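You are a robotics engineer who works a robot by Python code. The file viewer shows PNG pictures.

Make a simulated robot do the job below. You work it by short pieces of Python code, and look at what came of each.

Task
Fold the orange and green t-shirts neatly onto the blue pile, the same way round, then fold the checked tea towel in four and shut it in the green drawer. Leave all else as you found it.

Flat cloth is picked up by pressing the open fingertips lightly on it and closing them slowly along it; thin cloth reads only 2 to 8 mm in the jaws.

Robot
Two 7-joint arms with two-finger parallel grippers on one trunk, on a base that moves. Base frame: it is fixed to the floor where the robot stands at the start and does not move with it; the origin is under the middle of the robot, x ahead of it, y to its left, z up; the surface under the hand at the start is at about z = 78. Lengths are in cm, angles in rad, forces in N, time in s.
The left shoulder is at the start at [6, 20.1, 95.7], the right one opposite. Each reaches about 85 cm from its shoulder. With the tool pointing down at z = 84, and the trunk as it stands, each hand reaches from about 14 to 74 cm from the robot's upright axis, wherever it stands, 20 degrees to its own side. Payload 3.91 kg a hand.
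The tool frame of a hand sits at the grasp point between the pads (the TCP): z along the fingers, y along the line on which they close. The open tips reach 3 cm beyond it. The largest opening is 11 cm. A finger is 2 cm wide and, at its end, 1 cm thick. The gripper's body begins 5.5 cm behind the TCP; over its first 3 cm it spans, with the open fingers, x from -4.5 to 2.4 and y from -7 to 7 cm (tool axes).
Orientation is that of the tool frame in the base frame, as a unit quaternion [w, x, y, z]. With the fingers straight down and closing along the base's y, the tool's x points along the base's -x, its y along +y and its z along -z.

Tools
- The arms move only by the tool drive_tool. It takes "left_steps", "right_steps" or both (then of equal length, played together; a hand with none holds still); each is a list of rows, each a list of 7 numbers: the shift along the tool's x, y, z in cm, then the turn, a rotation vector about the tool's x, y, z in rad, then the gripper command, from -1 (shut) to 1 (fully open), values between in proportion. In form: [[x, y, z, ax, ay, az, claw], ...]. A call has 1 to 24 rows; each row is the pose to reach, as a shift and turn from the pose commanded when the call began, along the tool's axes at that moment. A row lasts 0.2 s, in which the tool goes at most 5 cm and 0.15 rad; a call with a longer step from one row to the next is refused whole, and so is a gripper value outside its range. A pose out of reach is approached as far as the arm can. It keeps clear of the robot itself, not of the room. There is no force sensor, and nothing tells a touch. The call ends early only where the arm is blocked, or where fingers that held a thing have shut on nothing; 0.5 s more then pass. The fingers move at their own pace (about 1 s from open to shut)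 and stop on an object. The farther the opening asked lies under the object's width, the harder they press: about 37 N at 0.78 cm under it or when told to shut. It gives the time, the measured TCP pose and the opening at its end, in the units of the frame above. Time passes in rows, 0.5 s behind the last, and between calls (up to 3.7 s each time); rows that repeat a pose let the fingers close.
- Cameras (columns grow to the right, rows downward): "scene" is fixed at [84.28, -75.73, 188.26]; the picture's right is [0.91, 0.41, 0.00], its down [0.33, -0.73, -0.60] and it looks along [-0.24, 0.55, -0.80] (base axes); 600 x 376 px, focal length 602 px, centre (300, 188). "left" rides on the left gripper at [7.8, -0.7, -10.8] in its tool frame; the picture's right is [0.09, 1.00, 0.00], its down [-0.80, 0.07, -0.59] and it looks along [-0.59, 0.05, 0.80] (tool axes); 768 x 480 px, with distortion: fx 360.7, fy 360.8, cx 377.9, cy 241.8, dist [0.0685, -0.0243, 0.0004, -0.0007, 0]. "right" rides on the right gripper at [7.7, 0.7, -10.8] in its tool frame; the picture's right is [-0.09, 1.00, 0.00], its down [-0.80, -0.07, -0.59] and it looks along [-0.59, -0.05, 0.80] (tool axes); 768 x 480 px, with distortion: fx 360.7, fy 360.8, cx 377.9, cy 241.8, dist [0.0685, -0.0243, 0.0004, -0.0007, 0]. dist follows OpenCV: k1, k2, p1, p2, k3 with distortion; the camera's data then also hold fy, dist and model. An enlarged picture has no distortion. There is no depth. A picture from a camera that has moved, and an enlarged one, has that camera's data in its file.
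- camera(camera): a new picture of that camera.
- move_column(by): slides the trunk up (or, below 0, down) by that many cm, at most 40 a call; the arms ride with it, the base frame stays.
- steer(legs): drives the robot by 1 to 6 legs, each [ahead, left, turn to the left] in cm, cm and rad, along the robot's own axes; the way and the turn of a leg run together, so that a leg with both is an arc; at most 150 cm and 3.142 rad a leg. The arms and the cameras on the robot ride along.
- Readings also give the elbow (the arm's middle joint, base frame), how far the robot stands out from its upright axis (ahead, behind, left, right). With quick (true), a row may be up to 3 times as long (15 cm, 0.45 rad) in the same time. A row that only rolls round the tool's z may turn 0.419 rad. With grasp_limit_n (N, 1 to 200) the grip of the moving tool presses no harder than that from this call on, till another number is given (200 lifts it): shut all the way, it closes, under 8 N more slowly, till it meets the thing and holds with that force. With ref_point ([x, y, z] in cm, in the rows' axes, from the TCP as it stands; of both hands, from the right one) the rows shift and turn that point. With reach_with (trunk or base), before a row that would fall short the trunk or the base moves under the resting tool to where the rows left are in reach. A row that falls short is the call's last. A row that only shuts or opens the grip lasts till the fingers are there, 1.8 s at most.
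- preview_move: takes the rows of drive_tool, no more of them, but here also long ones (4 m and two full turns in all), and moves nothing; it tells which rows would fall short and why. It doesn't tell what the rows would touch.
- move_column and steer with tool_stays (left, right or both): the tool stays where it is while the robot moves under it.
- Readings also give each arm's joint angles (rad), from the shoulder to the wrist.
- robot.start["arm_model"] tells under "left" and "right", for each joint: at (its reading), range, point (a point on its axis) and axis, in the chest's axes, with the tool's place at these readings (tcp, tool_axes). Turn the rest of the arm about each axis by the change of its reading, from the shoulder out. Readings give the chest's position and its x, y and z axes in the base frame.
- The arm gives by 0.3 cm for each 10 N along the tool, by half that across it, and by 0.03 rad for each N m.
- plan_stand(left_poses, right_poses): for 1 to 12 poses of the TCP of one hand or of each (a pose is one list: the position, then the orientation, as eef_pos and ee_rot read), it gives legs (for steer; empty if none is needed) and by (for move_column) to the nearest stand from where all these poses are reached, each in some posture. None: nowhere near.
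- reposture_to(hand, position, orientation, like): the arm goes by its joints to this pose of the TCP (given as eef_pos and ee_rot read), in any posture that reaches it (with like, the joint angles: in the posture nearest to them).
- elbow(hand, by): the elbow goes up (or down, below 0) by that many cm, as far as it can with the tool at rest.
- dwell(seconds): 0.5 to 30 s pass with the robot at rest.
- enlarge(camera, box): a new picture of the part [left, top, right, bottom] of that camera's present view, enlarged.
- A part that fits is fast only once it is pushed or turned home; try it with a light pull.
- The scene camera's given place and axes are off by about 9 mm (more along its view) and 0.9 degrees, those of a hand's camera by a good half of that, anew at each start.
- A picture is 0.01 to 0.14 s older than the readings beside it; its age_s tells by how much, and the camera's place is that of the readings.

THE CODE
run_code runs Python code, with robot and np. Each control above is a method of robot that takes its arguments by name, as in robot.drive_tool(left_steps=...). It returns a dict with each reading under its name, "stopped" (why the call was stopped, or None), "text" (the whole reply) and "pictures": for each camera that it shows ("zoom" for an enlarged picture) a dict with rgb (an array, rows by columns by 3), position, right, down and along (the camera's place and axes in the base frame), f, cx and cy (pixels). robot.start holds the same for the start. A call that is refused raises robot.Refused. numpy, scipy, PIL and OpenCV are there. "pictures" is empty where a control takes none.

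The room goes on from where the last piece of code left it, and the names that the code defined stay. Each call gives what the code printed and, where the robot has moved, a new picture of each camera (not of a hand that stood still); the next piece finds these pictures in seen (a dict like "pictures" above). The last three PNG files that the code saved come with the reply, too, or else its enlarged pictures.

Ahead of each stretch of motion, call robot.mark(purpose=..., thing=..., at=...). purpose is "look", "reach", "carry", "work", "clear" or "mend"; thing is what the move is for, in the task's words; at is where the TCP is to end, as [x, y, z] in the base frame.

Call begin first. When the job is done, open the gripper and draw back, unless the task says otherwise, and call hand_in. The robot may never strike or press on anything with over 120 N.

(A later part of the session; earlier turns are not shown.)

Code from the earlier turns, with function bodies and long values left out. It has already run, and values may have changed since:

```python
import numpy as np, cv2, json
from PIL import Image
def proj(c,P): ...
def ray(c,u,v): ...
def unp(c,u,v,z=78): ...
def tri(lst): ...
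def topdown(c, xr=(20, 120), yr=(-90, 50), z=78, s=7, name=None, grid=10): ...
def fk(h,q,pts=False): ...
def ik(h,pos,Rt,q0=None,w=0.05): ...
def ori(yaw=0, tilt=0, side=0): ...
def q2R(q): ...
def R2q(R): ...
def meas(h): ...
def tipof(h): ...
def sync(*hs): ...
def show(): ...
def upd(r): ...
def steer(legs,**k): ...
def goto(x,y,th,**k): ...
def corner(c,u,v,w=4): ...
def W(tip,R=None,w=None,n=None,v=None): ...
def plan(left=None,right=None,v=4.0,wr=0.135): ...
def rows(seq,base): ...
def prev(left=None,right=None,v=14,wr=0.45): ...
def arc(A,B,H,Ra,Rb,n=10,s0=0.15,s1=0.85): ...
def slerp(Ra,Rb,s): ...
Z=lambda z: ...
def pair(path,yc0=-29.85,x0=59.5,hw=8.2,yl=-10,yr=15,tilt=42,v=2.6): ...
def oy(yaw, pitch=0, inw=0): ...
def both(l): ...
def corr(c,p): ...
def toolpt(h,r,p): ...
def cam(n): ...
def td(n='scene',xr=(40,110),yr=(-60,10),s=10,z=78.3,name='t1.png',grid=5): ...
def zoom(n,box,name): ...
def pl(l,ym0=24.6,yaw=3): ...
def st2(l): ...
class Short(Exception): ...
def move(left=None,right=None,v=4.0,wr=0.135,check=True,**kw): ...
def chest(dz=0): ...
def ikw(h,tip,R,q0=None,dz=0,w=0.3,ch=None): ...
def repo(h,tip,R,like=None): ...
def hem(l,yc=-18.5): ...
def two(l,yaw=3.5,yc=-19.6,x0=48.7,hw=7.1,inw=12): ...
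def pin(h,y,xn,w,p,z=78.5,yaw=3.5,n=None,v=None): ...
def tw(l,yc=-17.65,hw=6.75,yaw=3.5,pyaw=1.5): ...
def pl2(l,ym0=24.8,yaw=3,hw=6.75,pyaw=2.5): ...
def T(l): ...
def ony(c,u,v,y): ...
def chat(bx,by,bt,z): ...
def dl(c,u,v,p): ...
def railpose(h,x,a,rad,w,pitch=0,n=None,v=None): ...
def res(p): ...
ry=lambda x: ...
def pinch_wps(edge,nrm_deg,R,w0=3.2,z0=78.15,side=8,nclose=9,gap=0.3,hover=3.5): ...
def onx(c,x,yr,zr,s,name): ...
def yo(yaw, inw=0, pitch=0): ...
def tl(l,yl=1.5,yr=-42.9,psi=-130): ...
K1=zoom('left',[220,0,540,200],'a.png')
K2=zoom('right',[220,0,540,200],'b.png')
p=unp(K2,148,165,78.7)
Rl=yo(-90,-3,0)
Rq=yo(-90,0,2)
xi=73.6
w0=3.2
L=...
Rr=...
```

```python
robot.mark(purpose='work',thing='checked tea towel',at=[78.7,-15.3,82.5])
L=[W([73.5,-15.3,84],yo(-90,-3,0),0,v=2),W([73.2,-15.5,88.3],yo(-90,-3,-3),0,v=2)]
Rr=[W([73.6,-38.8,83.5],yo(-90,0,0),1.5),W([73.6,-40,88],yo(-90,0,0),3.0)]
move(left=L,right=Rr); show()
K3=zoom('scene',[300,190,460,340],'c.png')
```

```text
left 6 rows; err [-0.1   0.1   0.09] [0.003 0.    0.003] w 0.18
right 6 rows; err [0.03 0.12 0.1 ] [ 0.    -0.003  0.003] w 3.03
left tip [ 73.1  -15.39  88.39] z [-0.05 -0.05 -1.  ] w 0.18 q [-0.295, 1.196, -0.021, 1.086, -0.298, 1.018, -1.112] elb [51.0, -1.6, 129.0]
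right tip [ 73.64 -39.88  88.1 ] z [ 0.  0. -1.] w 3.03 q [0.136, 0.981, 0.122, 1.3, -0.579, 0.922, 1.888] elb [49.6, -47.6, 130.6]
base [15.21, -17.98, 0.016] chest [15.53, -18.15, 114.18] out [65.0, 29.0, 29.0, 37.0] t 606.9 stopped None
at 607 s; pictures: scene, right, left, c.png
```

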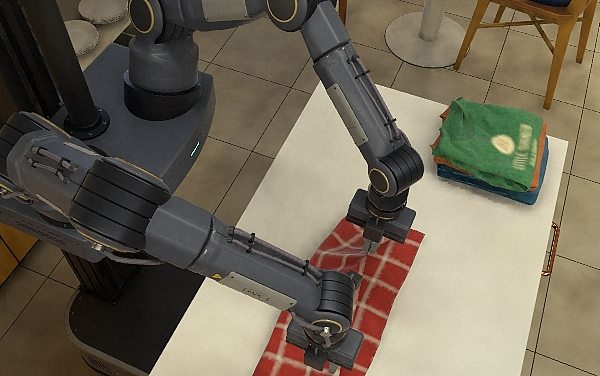

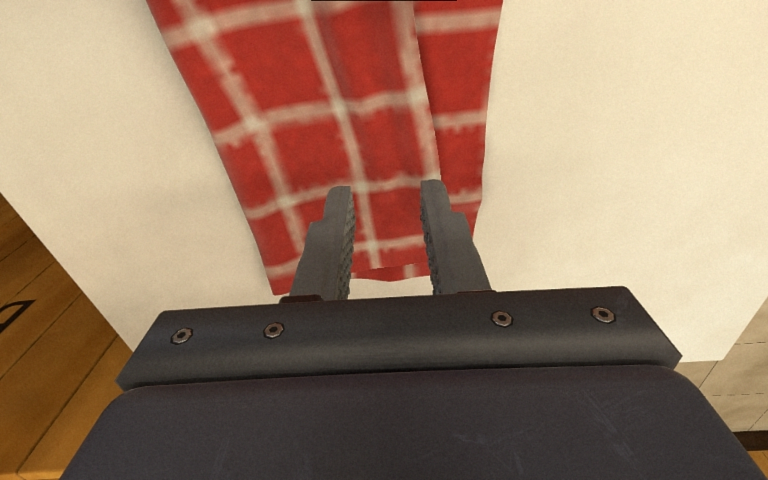

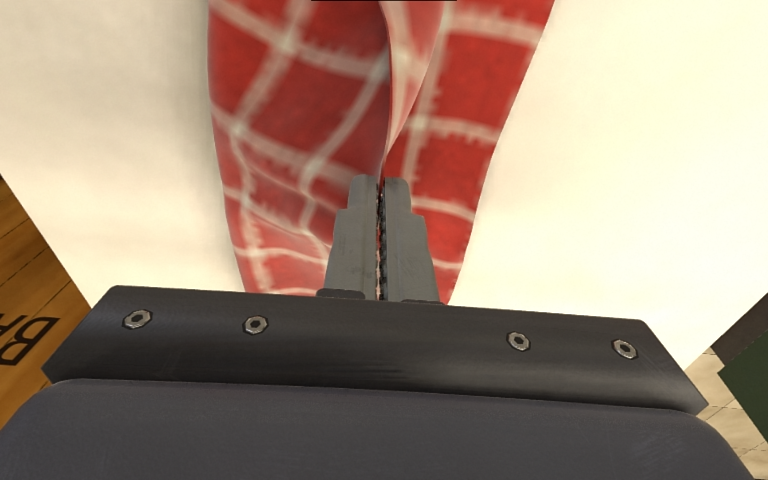

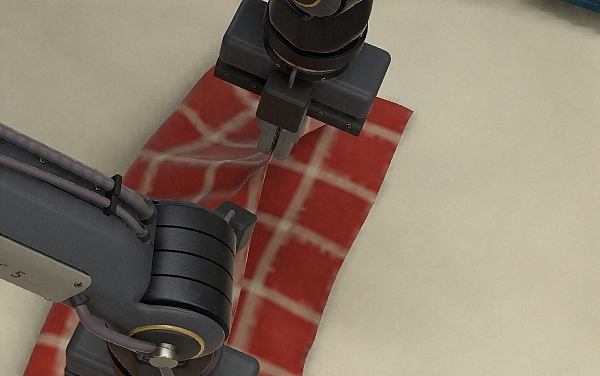

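```python
L=[W([76.3,-15.6,85.5],yo(-90,-3,-7),0,v=1.5),W([78.8,-15.8,80.2],yo(-90,-3,-9),0,v=1.5),W([79.0,-15.8,79.3],yo(-90,-3,-9),0)]
Rr=[W([72,-43,88],yo(-90,0,0),3.0),W([70,-47,88],yo(-90,0,0),3.0)]
prev(left=L,right=Rr)
move(left=L,right=Rr); show()
td('scene',(50,95),(-50,10),12,78.4,'t1.png',5)
```

```text
every row is in reach
left 8 rows; err [ 0.09  0.08 -0.03] [ 0.003 -0.003 -0.001] w 0.18
right 8 rows; err [0.01 0.08 0.05] [ 0.    -0.003  0.003] w 3.03
left tip [ 79.1  -15.71  79.27] z [-0.15 -0.05 -0.99] w 0.18 q [-0.204, 1.761, 0.007, 0.154, -0.269, 1.449, -1.293] elb [53.5, -5.8, 110.5]
right tip [ 70.02 -46.92  88.05] z [ 0.  0. -1.] w 3.03 q [0.267, 0.867, 0.101, 1.44, -0.576, 0.845, 1.773] elb [46.7, -51.5, 132.4]
base [15.21, -17.98, 0.016] chest [15.55, -18.18, 114.18] out [73.0, 29.0, 29.0, 41.0] t 609.4 stopped None
at 609 s; pictures: scene, right, left, t1.png
```

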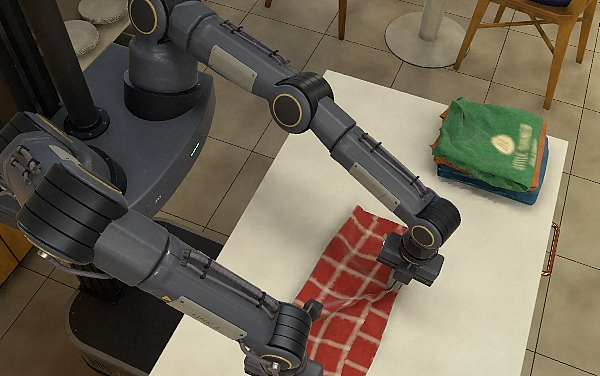

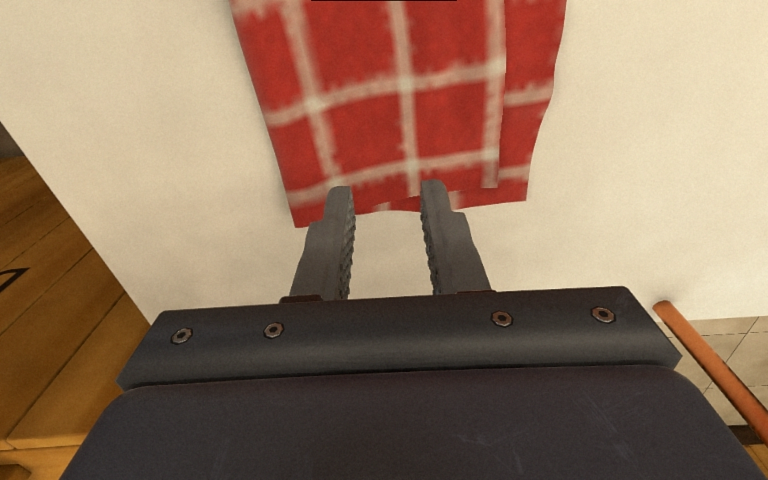

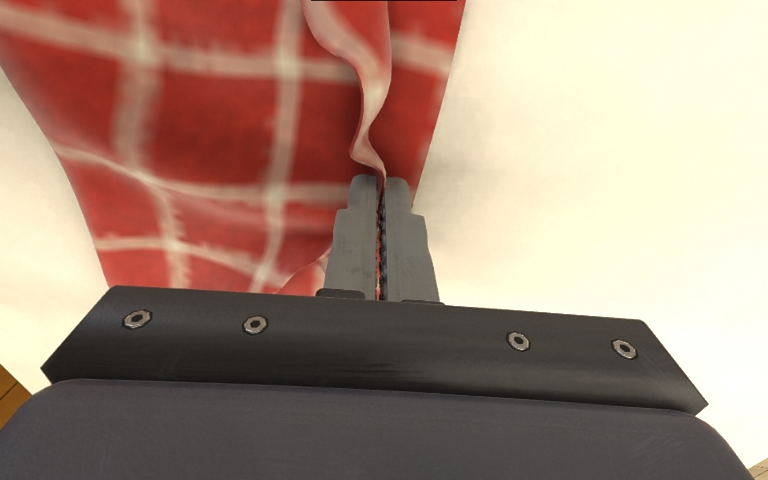

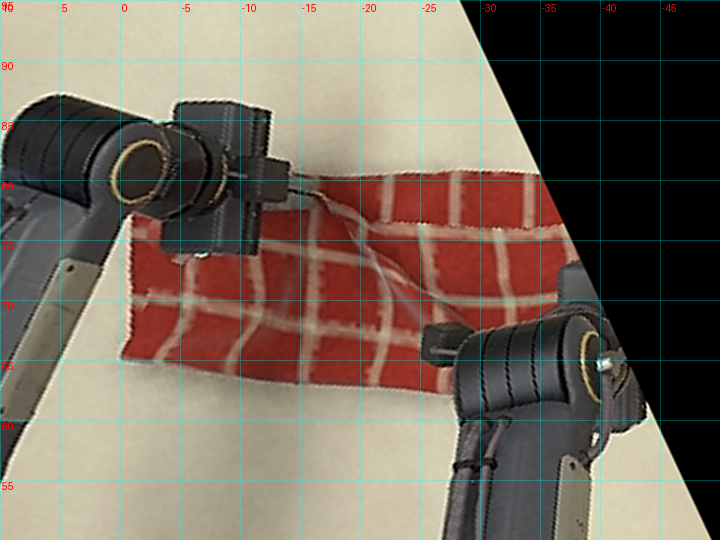

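```python
robot.mark(purpose='work',thing='checked tea towel',at=[81,1,86])
Rl=yo(-90,-2,5)
L=[W([79.6,-15.8,79.2],yo(-90,-2,0),2.2,n=3),W([81.0,-14.8,78.9],Rl,2.2,v=1),W([81.3,-8,78.85],Rl,2.2,v=1.3),W([82.0,0.8,78.85],Rl,2.2,v=1.3),W([80.5,0.5,84],Rl,2.2,v=3),W([77,-3,88],yo(-90,-2,3),2.2)]
prev(left=L)
try: move(left=L)
except Short as e: print(e)
show()
td('scene',(50,95),(-50,10),12,78.4,'t1.png',5)
```

```text
every row is in reach
left 22 rows; err [-0.13  0.14  0.03] [ 0.001 -0.001  0.002] w 2.19
left tip [76.87 -2.86 88.03] z [ 0.05 -0.03 -1.  ] w 2.19 q [-0.113, 1.101, -0.075, 1.143, -0.326, 0.894, -1.312] elb [50.7, 4.8, 129.7]
right tip [ 70.04 -46.87  88.07] z [ 0.  0. -1.] w 3.03 q [0.267, 0.867, 0.101, 1.438, -0.576, 0.846, 1.772] elb [46.7, -51.5, 132.3]
base [15.21, -17.98, 0.016] chest [15.52, -18.13, 114.1] out [67.0, 29.0, 29.0, 41.0] t 614.3 stopped None
at 614 s; pictures: scene, left, t1.png
```

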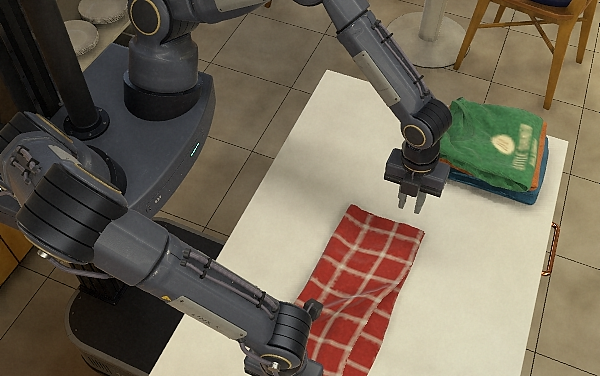

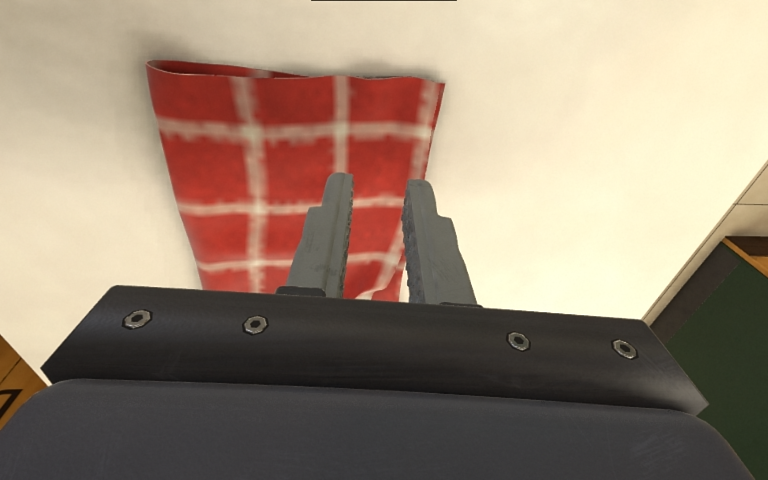

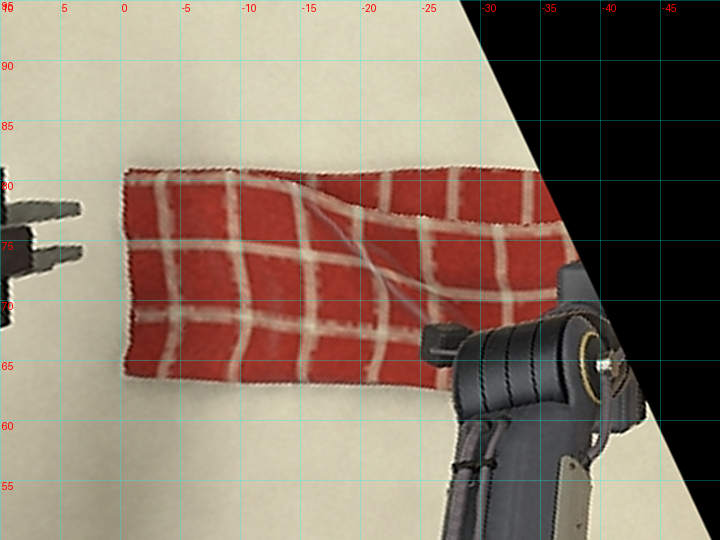

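```python
robot.mark(purpose='work',thing='checked tea towel',at=[75.5,-31,85])
move(right=[W([75.3,-31,83],yo(-90,0,0),3.2)]); show()
K2=zoom('right',[220,0,540,200],'b.png')
td('right',(55,90),(-50,-20),20,78.4,'t1.png',5)
```

```text
right 5 rows; err [0.05 0.16 0.03] [-0.001 -0.001  0.003] w 3.03
left tip [76.92 -2.84 88.01] z [ 0.05 -0.04 -1.  ] w 2.19 q [-0.112, 1.101, -0.073, 1.141, -0.326, 0.894, -1.314] elb [50.8, 4.8, 129.6]
right tip [ 75.35 -30.84  83.03] z [ 0. -0. -1.] w 3.03 q [-0.003, 1.189, 0.113, 1.159, -0.595, 0.902, 2.033] elb [53.0, -41.7, 126.0]
base [15.21, -17.98, 0.016] chest [15.55, -18.09, 114.11] out [67.0, 29.0, 29.0, 31.0] t 616.3 stopped None
at 616 s; pictures: scene, right, b.png, t1.png
```

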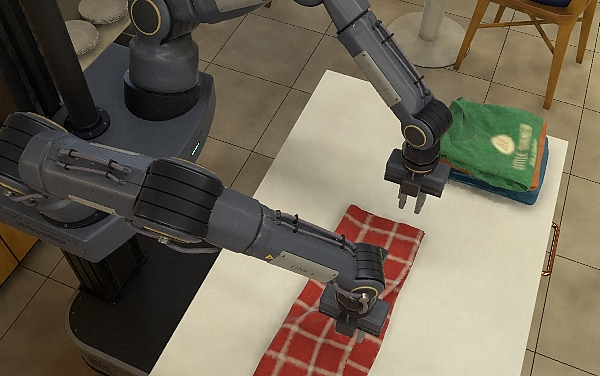

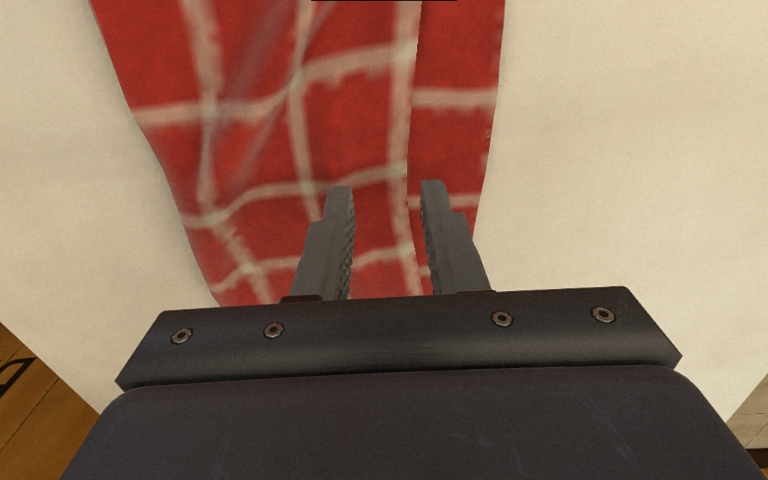

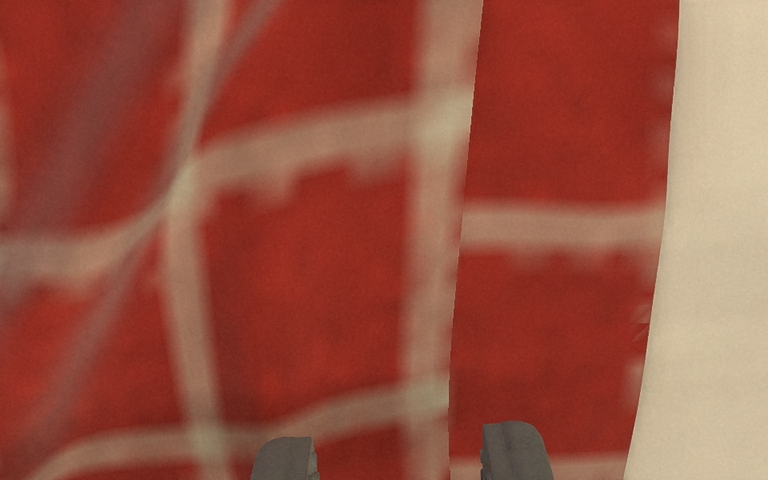

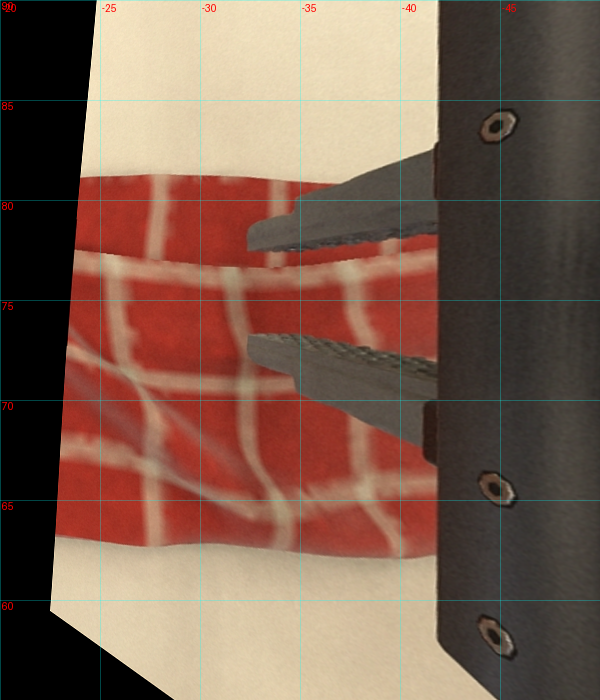

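```python
Rq=yo(-90,0,-1.5); xi=74.1; w0=3.0
Rr=[W([xi+w0/2,-33,80.5],Rq,w0,n=1),W([xi+w0/2,-33,78.25],Rq,w0,n=3)]+[W([xi+w0*(1-k/8)/2,-33,78.25],Rq,w0*(1-k/8),n=1) for k in range(1,9)]+[W(None,None,0,n=3)]
robot.mark(purpose='reach',thing='checked tea towel',at=[74,-33,81.3])
move(right=Rr); show()
K2=zoom('right',[280,90,540,250],'b.png')
```

```text
right 15 rows; err [0.04 0.06 0.02] [ 0.    -0.001  0.003] w 0.0
left tip [76.92 -2.85 88.01] z [ 0.05 -0.04 -1.  ] w 2.19 q [-0.112, 1.101, -0.073, 1.141, -0.326, 0.894, -1.314] elb [50.8, 4.8, 129.6]
right tip [ 74.14 -32.94  78.27] z [-0.03 -0.   -1.  ] w 0.0 q [0.049, 1.26, 0.082, 1.154, -0.593, 0.84, 1.995] elb [53.8, -42.5, 123.3]
base [15.21, -17.98, 0.016] chest [15.56, -18.09, 114.11] out [67.0, 29.0, 29.0, 32.0] t 619.4 stopped None
at 619 s; pictures: scene, right, b.png
```

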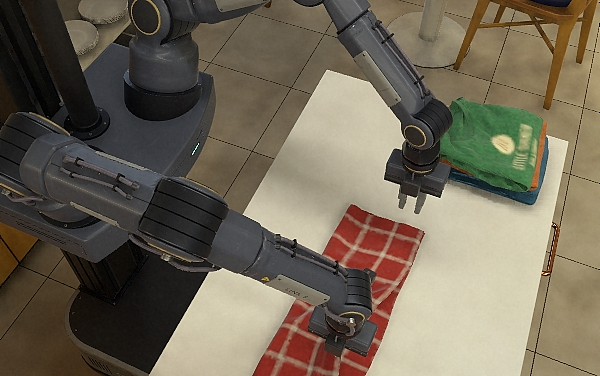

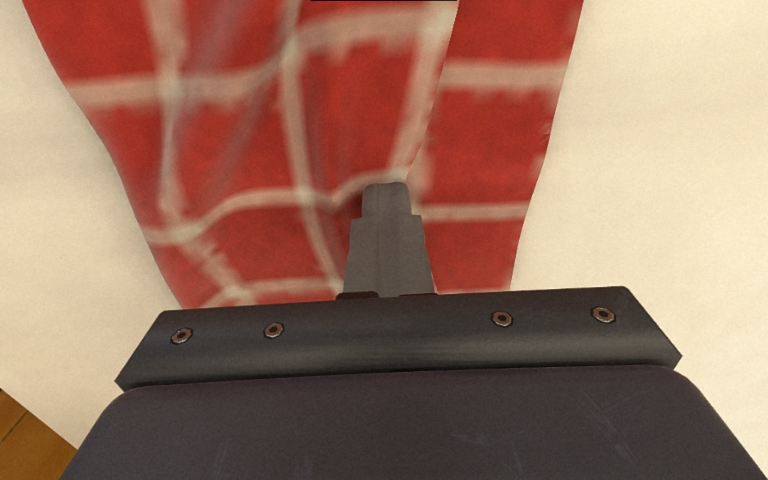

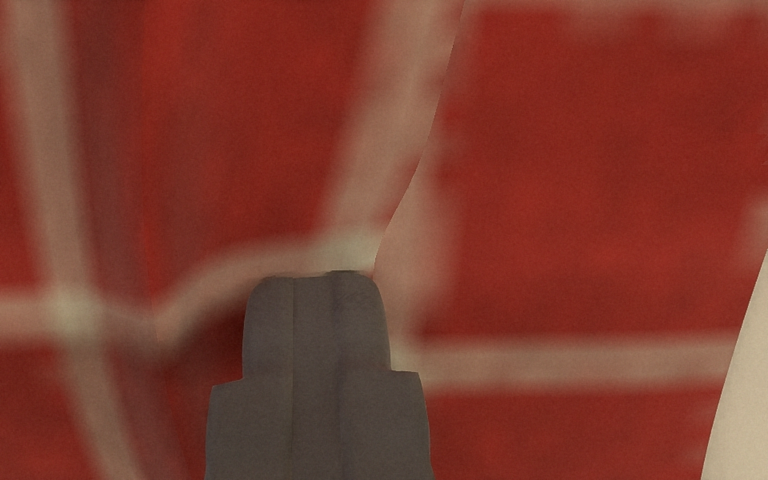

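```python
robot.mark(purpose='work',thing='checked tea towel',at=[79,-34.5,81.3])
move(right=[W([74.1,-33,78.2],yo(-90,0,0),0,n=1),W([79.3,-34.5,78.2],yo(-90,0,0),0,v=0.9)]); show()
td('right',(55,90),(-50,-20),20,78.4,'t1.png',5)
```

```text
right 8 rows; err [0.06 0.04 0.01] [-0.004  0.001  0.003] w 0.0
left tip [76.92 -2.85 88.  ] z [ 0.05 -0.03 -1.  ] w 2.19 q [-0.112, 1.101, -0.073, 1.141, -0.326, 0.894, -1.312] elb [50.8, 4.8, 129.6]
right tip [ 79.36 -34.47  78.21] z [-0. -0. -1.] w 0.0 q [0.072, 1.367, 0.103, 0.874, -0.564, 0.963, 1.876] elb [54.7, -42.1, 119.8]
base [15.21, -17.98, 0.016] chest [15.57, -18.1, 114.11] out [70.0, 29.0, 29.0, 32.0] t 621.4 stopped None
at 621 s; pictures: scene, right, t1.png
```

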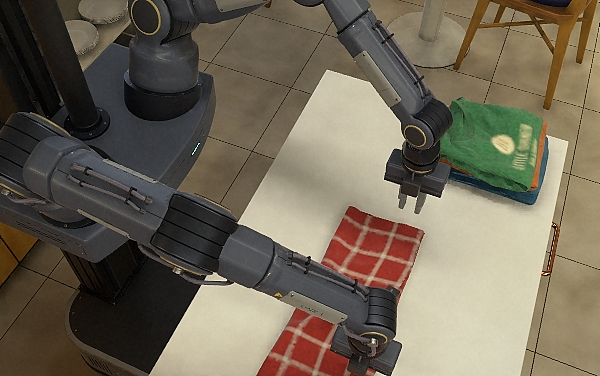

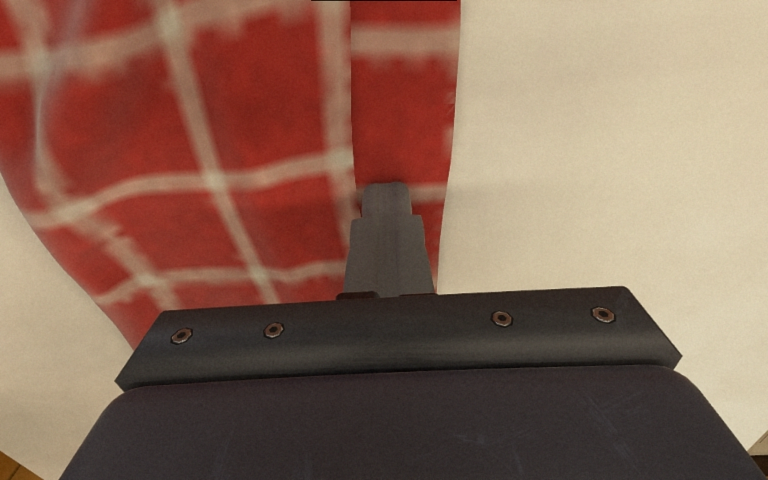

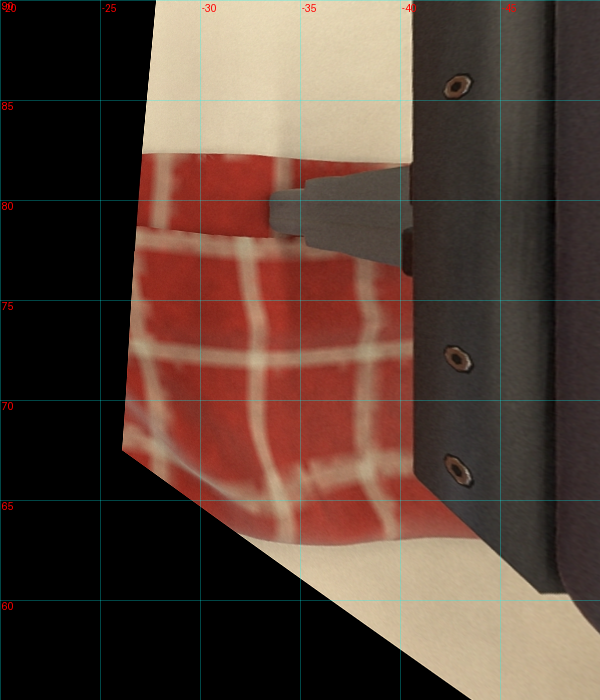

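```python
Rq=yo(-90,0,0); xi=75.7; w0=3.0
Rr=[W([78.6,-34,80],Rq,1.5,n=2),W([xi+w0/2,-33.5,79.8],Rq,w0,n=2),W([xi+w0/2,-33.5,77.9],Rq,w0,n=3)]+[W([xi+w0*(1-k/8)/2,-33.5,77.9],Rq,w0*(1-k/8),n=1) for k in range(1,9)]+[W(None,None,0,n=3)]
robot.mark(purpose='reach',thing='checked tea towel',at=[75.7,-33.5,81])
move(right=Rr); show()
K2=zoom('right',[280,90,540,250],'b.png')
```

```text
right 18 rows; err [0.25 0.12 0.26] [ 0.    -0.006  0.003] w 0.0
left tip [76.91 -2.85 88.01] z [ 0.05 -0.04 -1.  ] w 2.19 q [-0.112, 1.105, -0.073, 1.14, -0.326, 0.892, -1.314] elb [50.8, 4.8, 129.7]
right tip [ 75.97 -33.38  78.16] z [ 0.01  0.   -1.  ] w 0.0 q [0.061, 1.286, 0.093, 1.089, -0.606, 0.841, 1.977] elb [54.1, -42.6, 122.5]
base [15.21, -17.98, 0.016] chest [15.53, -18.08, 114.23] out [67.0, 29.0, 29.0, 32.0] t 625.1 stopped None
at 625 s; pictures: scene, right, b.png
```

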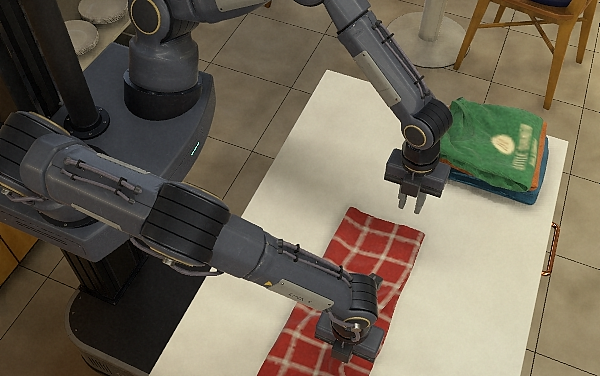

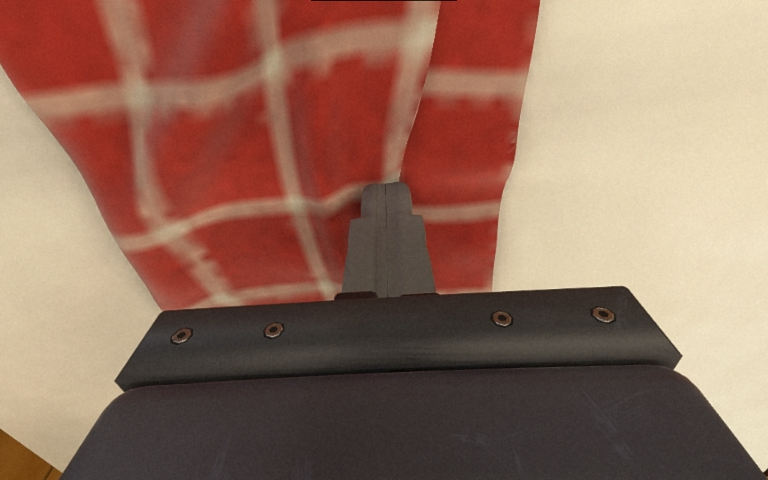

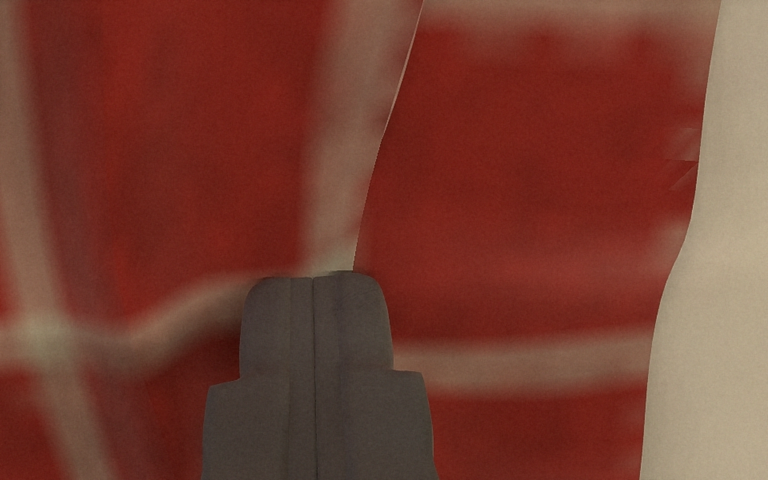

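```python
robot.mark(purpose='work',thing='checked tea towel',at=[72,-45,91])
move(right=[W([76,-33.5,78.15],yo(-90,0,0),0,n=1),W([81.3,-34.5,78.15],yo(-90,0,0),0,v=0.9),W([80,-37,83],yo(-88,0,0),1,v=3),W([72,-46,90],yo(-75,0,0),4)]); show()
td('right',(55,90),(-60,-25),20,78.4,'t1.png',5)
td('scene',(50,95),(-50,10),12,78.4,'t2.png',5)
```

```text
right 13 rows; err [ 0.1   0.07 -0.01] [ 0.002 -0.001 -0.001] w 3.99
left tip [76.95 -2.86 87.99] z [ 0.05 -0.03 -1.  ] w 2.19 q [-0.112, 1.107, -0.073, 1.14, -0.326, 0.892, -1.314] elb [50.8, 4.8, 129.7]
right tip [ 72.1  -45.93  89.99] z [ 0.  0. -1.] w 3.99 q [0.283, 0.888, 0.194, 1.351, -0.623, 0.948, 1.545] elb [47.0, -51.8, 131.8]
base [15.21, -17.98, 0.016] chest [15.56, -18.13, 114.26] out [67.0, 29.0, 29.0, 41.0] t 628.3 stopped None
at 628 s; pictures: scene, right, t1.png, t2.png
```

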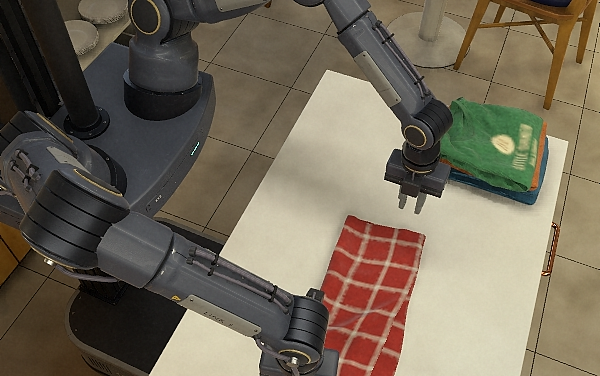

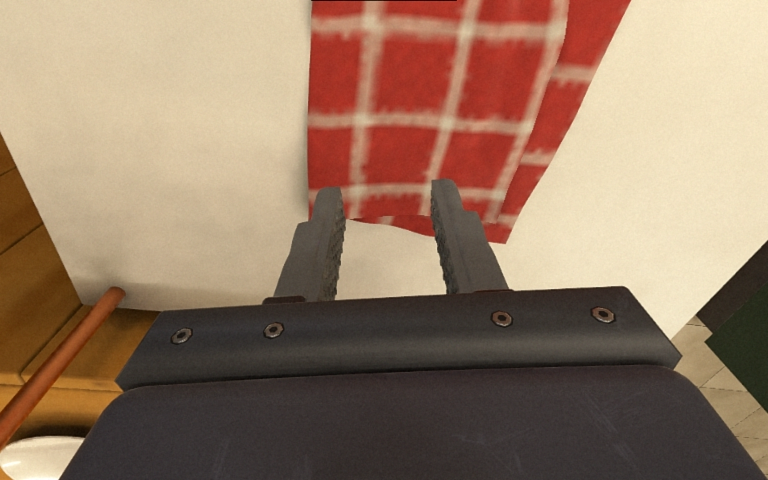

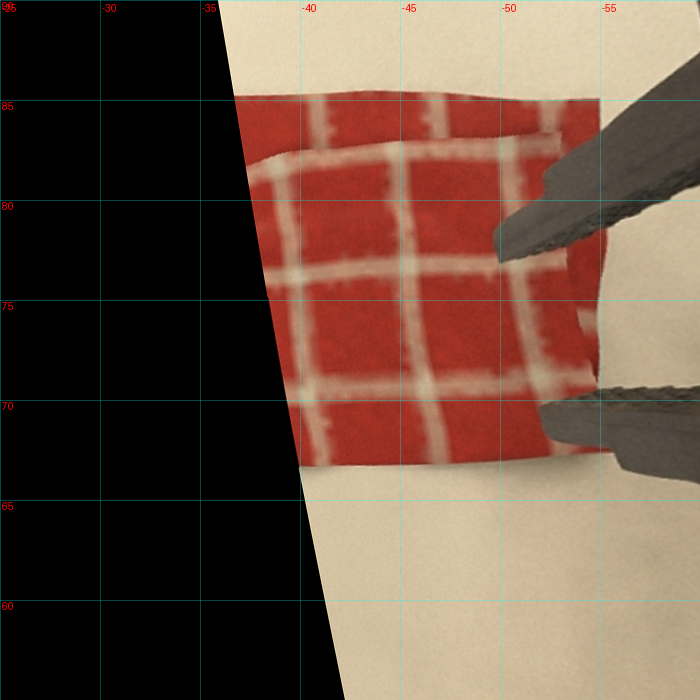

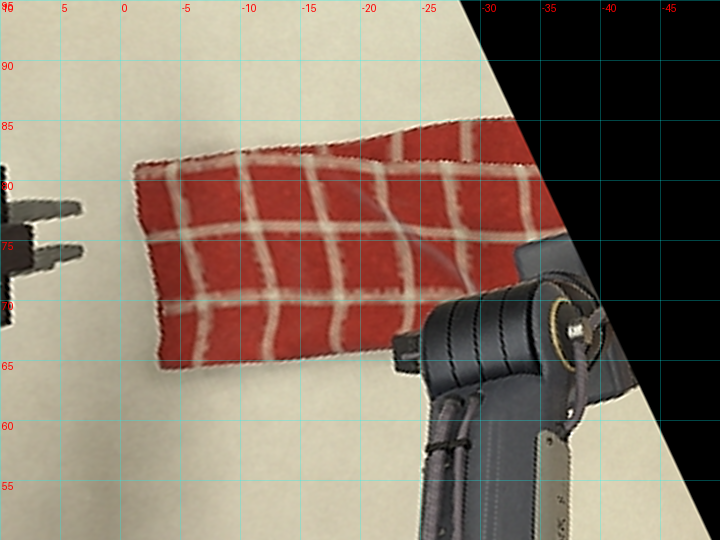

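```python
robot.mark(purpose='reach',thing='checked tea towel',at=[75.7,-52.3,81])
w0=6.8
app,clo=pinch_wps([75.8,-55.2],90,ori(0,2,2),w0=w0,z0=77.82,side=2,hover=4,gap=0.4,nclose=14)
L=[W([62,12,99],ori(-50,40),2.5),None]
prev(left=L,right=app)
move(left=L,right=app,wr=0.148); Image.fromarray(cam('right')['rgb']).save('c.png')
move(right=clo); show()
K2=zoom('right',[260,40,540,240],'b.png')
```

```text
every row is in reach
left 12 rows; err [-0.07  0.15  0.07] [ 0.002  0.001 -0.001] w 2.49
right 12 rows; err [0.12 0.1  0.16] [-0.001  0.003 -0.003] w 6.78
right 17 rows; err [0.09 0.   0.31] [-0.005 -0.001 -0.003] w 0.57
left tip [61.93 12.17 99.05] z [ 0.41 -0.49 -0.77] w 2.49 q [0.873, 0.445, 0.424, 1.894, 0.374, 0.599, -1.763] elb [29.8, 23.3, 139.1]
right tip [ 75.9  -48.81  78.13] z [ 0.04  0.03 -1.  ] w 0.57 q [0.487, 1.23, 0.401, 1.07, -0.887, 0.913, 0.22] elb [50.1, -55.4, 119.7]
base [15.21, -17.98, 0.016] chest [15.41, -18.06, 114.23] out [64.0, 29.0, 48.0, 46.0] t 634.6 stopped None
at 635 s; pictures: scene, right, left, c.png, b.png
```

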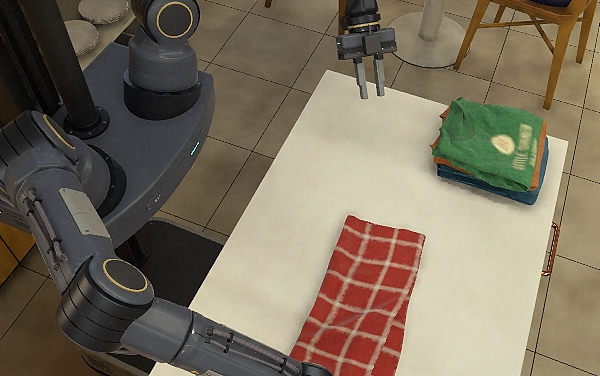

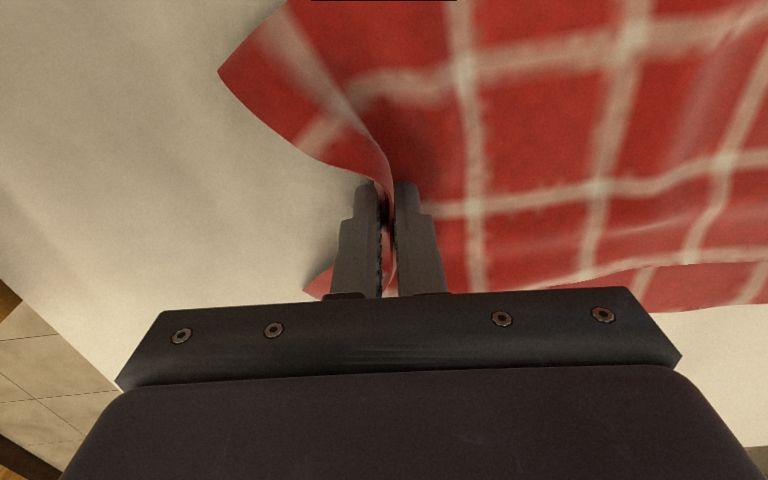

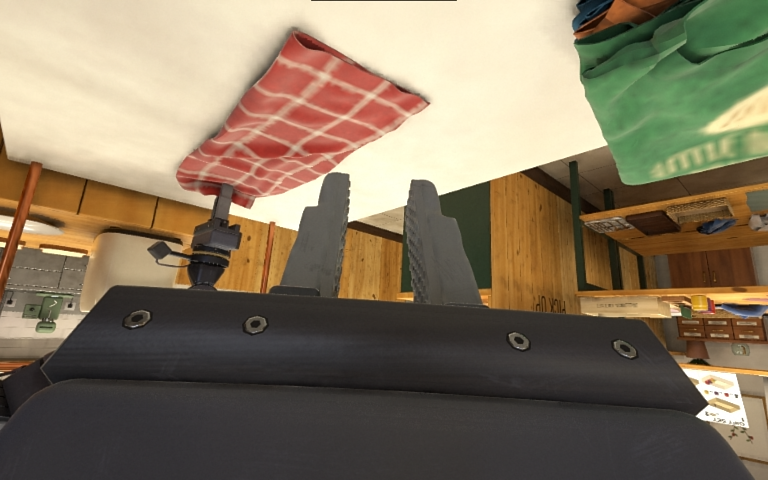

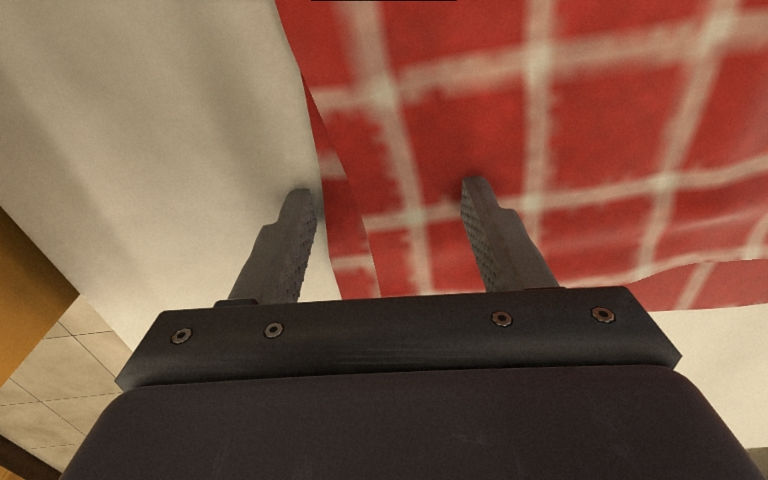

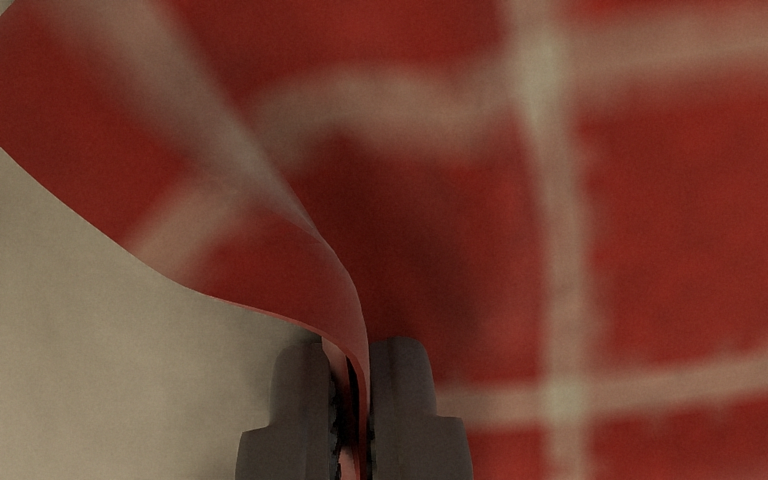

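```python
robot.mark(purpose='work',thing='checked tea towel',at=[73.5,-14,89])
Rr=[W([75.6,-45.5,85],ori(1,3,4),0,v=2),W([74.8,-31,94],ori(3,5,-5),0,v=2.3),W([73.8,-15,86.5],ori(6,8,-14),0,v=2.2)]
prev(right=Rr+[W([73.3,-8.4,79.5],ori(6.6,8,-14),0)])
move(right=Rr); show()
K1=zoom('left',[150,0,470,240],'b.png')
```

```text
every row is in reach
right 21 rows; err [ 0.13  0.07 -0.11] [-0.002 -0.005  0.004] w 0.3
left tip [61.94 12.25 99.03] z [ 0.41 -0.49 -0.77] w 2.49 q [0.871, 0.442, 0.426, 1.895, 0.374, 0.602, -1.763] elb [29.7, 23.2, 139.1]
right tip [ 73.94 -14.93  86.39] z [ 0.16 -0.23 -0.96] w 0.3 q [-0.323, 1.342, 0.278, 1.051, -1.011, 1.131, 0.934] elb [52.7, -30.4, 124.9]
base [15.21, -17.98, 0.016] chest [15.46, -17.94, 114.11] out [62.0, 29.0, 48.0, 29.0] t 639.9 stopped None
at 640 s; pictures: scene, right, b.png
```

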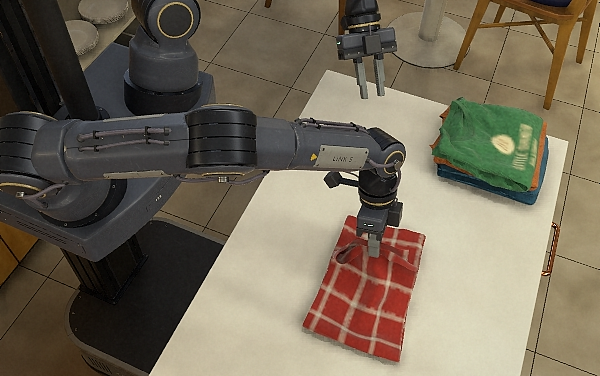

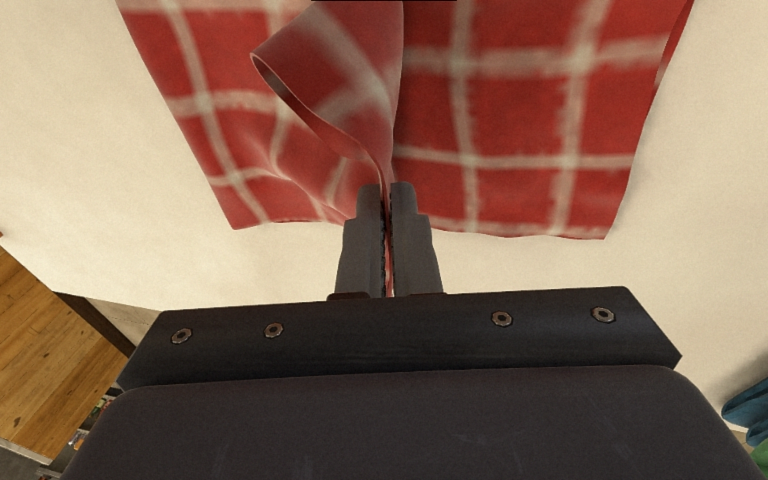

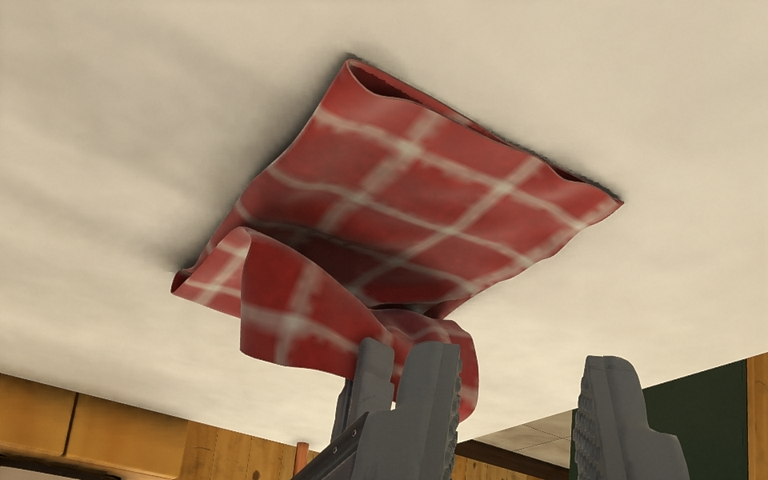

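```python
td('scene',(55,95),(-40,10),14,78.6,'t1.png',5)
K3=zoom('scene',[295,195,435,370],'c.png')
K2=zoom('right',[220,0,480,240],'b.png')
```

```text
at 640 s; pictures: t1.png, c.png, b.png
```

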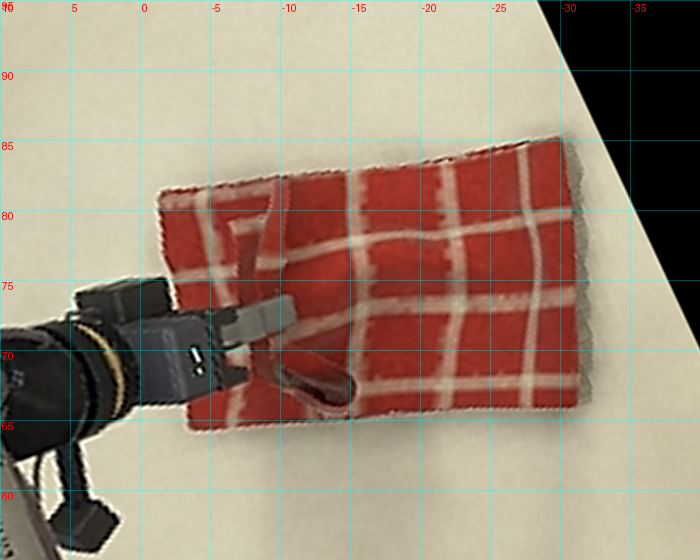

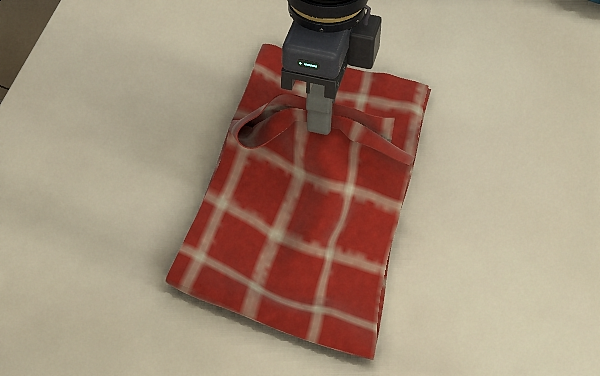

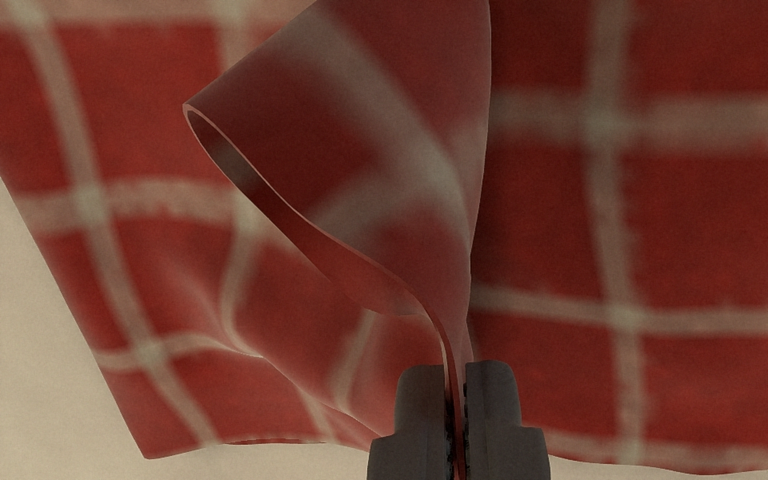

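```python
Rr=[W([73.7,-13.2,94.3],ori(6,9,-14),0,v=1.8),W([73.3,-8.5,86.5],ori(6.6,12,-12),0,v=1.8),W([73.0,-5.8,81.0],ori(6.6,12,-10),0,v=1.4)]
prev(right=Rr)
robot.mark(purpose='work',thing='checked tea towel',at=[72.5,-5,84])
move(right=Rr); show()
td('scene',(55,95),(-40,10),14,79,'t1.png',5)
K1=zoom('left',[200,0,470,200],'b.png')
```

```text
every row is in reach
right 16 rows; err [ 0.11  0.13 -0.05] [-0.003 -0.    -0.002] w 0.3
left tip [61.94 12.25 99.02] z [ 0.41 -0.49 -0.77] w 2.49 q [0.871, 0.443, 0.426, 1.895, 0.374, 0.599, -1.763] elb [29.8, 23.2, 139.1]
right tip [73.11 -5.68 80.95] z [ 0.22 -0.15 -0.96] w 0.3 q [-0.433, 1.564, 0.305, 0.845, -1.047, 1.061, 1.018] elb [52.0, -24.3, 119.3]
base [15.21, -17.98, 0.016] chest [15.46, -17.92, 114.22] out [61.0, 29.0, 48.0, 29.0] t 644.1 stopped None
at 644 s; pictures: scene, right, t1.png, b.png
```

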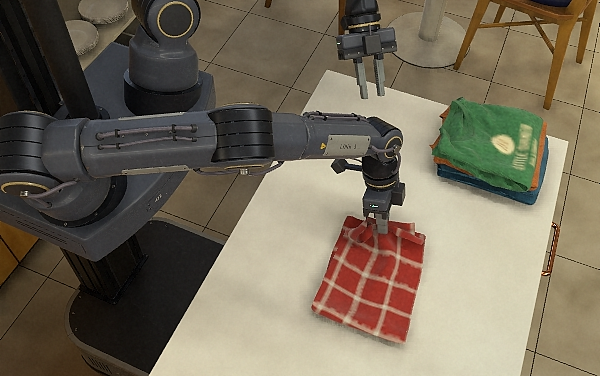

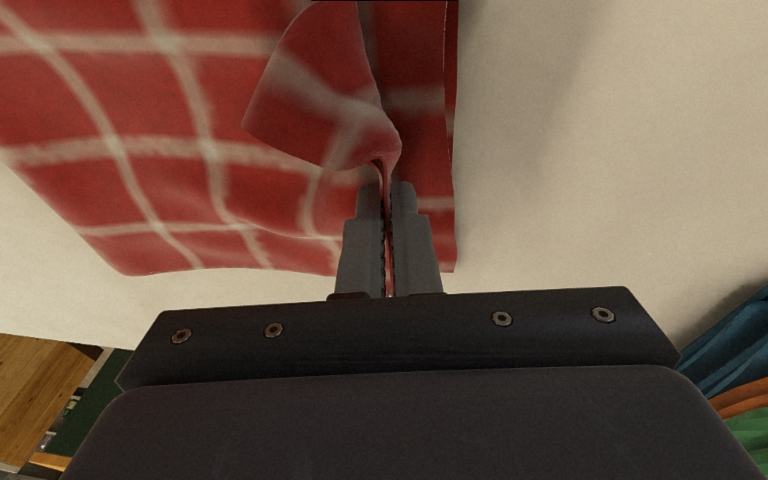

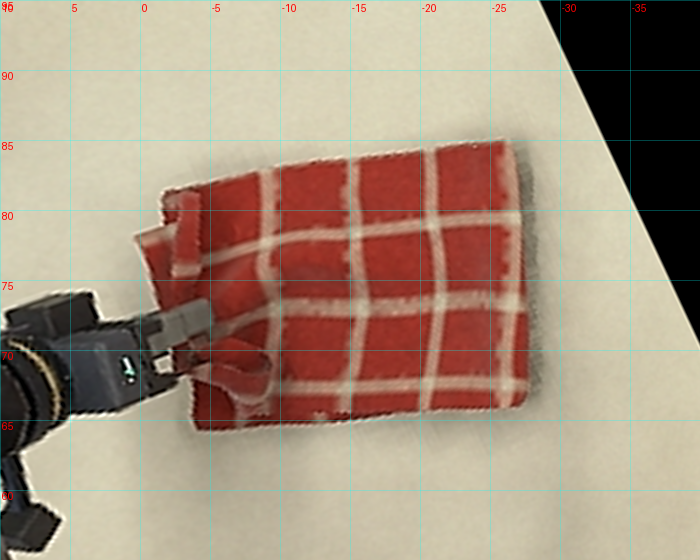

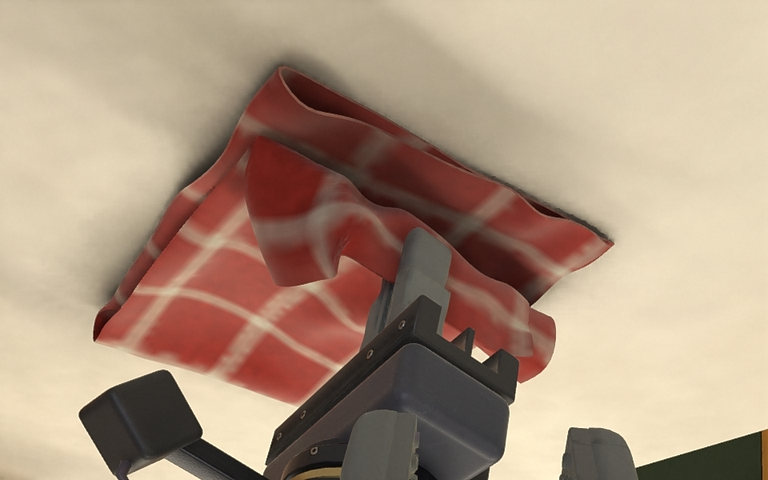

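```python
cr=cam('right'); print(T([(cr,243,125),(K1,275,285)]))
robot.mark(purpose='work',thing='checked tea towel',at=[75,-25,81.5])
Rr=[W([73.0,-6.3,80.0],ori(6.6,12,-8),0,n=1),W([73.0,-6.3,80.0],ori(6.6,12,-8),2.0,n=3),W([73,-6.5,88],ori(6.6,12,-4),2.0,v=3),W([74.8,-24,85],ori(6.6,5,14),0),W([75,-24.5,78.7],ori(6.6,3,16),0,n=3)]
prev(right=Rr)
try: move(right=Rr)
except Short as e: print(e)
show()
K3=zoom('scene',[295,195,435,300],'c.png')
K1=zoom('left',[200,0,470,200],'b.png')
```

```text
(array([ 69.1, -10.9,  82.2]), array([0.15, 0.15]))
every row is in reach
right 15 rows; err [0.02 0.07 0.09] [ 0.001 -0.002  0.   ] w 0.0
left tip [61.93 12.2  99.05] z [ 0.41 -0.49 -0.77] w 2.49 q [0.873, 0.445, 0.426, 1.895, 0.374, 0.599, -1.765] elb [29.8, 23.3, 139.1]
right tip [ 75.03 -24.43  78.79] z [ 0.02  0.28 -0.96] w 0.0 q [0.265, 1.368, 0.562, 1.14, -0.874, 0.843, 0.4] elb [53.7, -48.0, 117.7]
base [15.21, -17.98, 0.016] chest [15.45, -18.01, 114.25] out [65.0, 29.0, 48.0, 39.0] t 647.6 stopped None
at 648 s; pictures: scene, right, c.png, b.png
```

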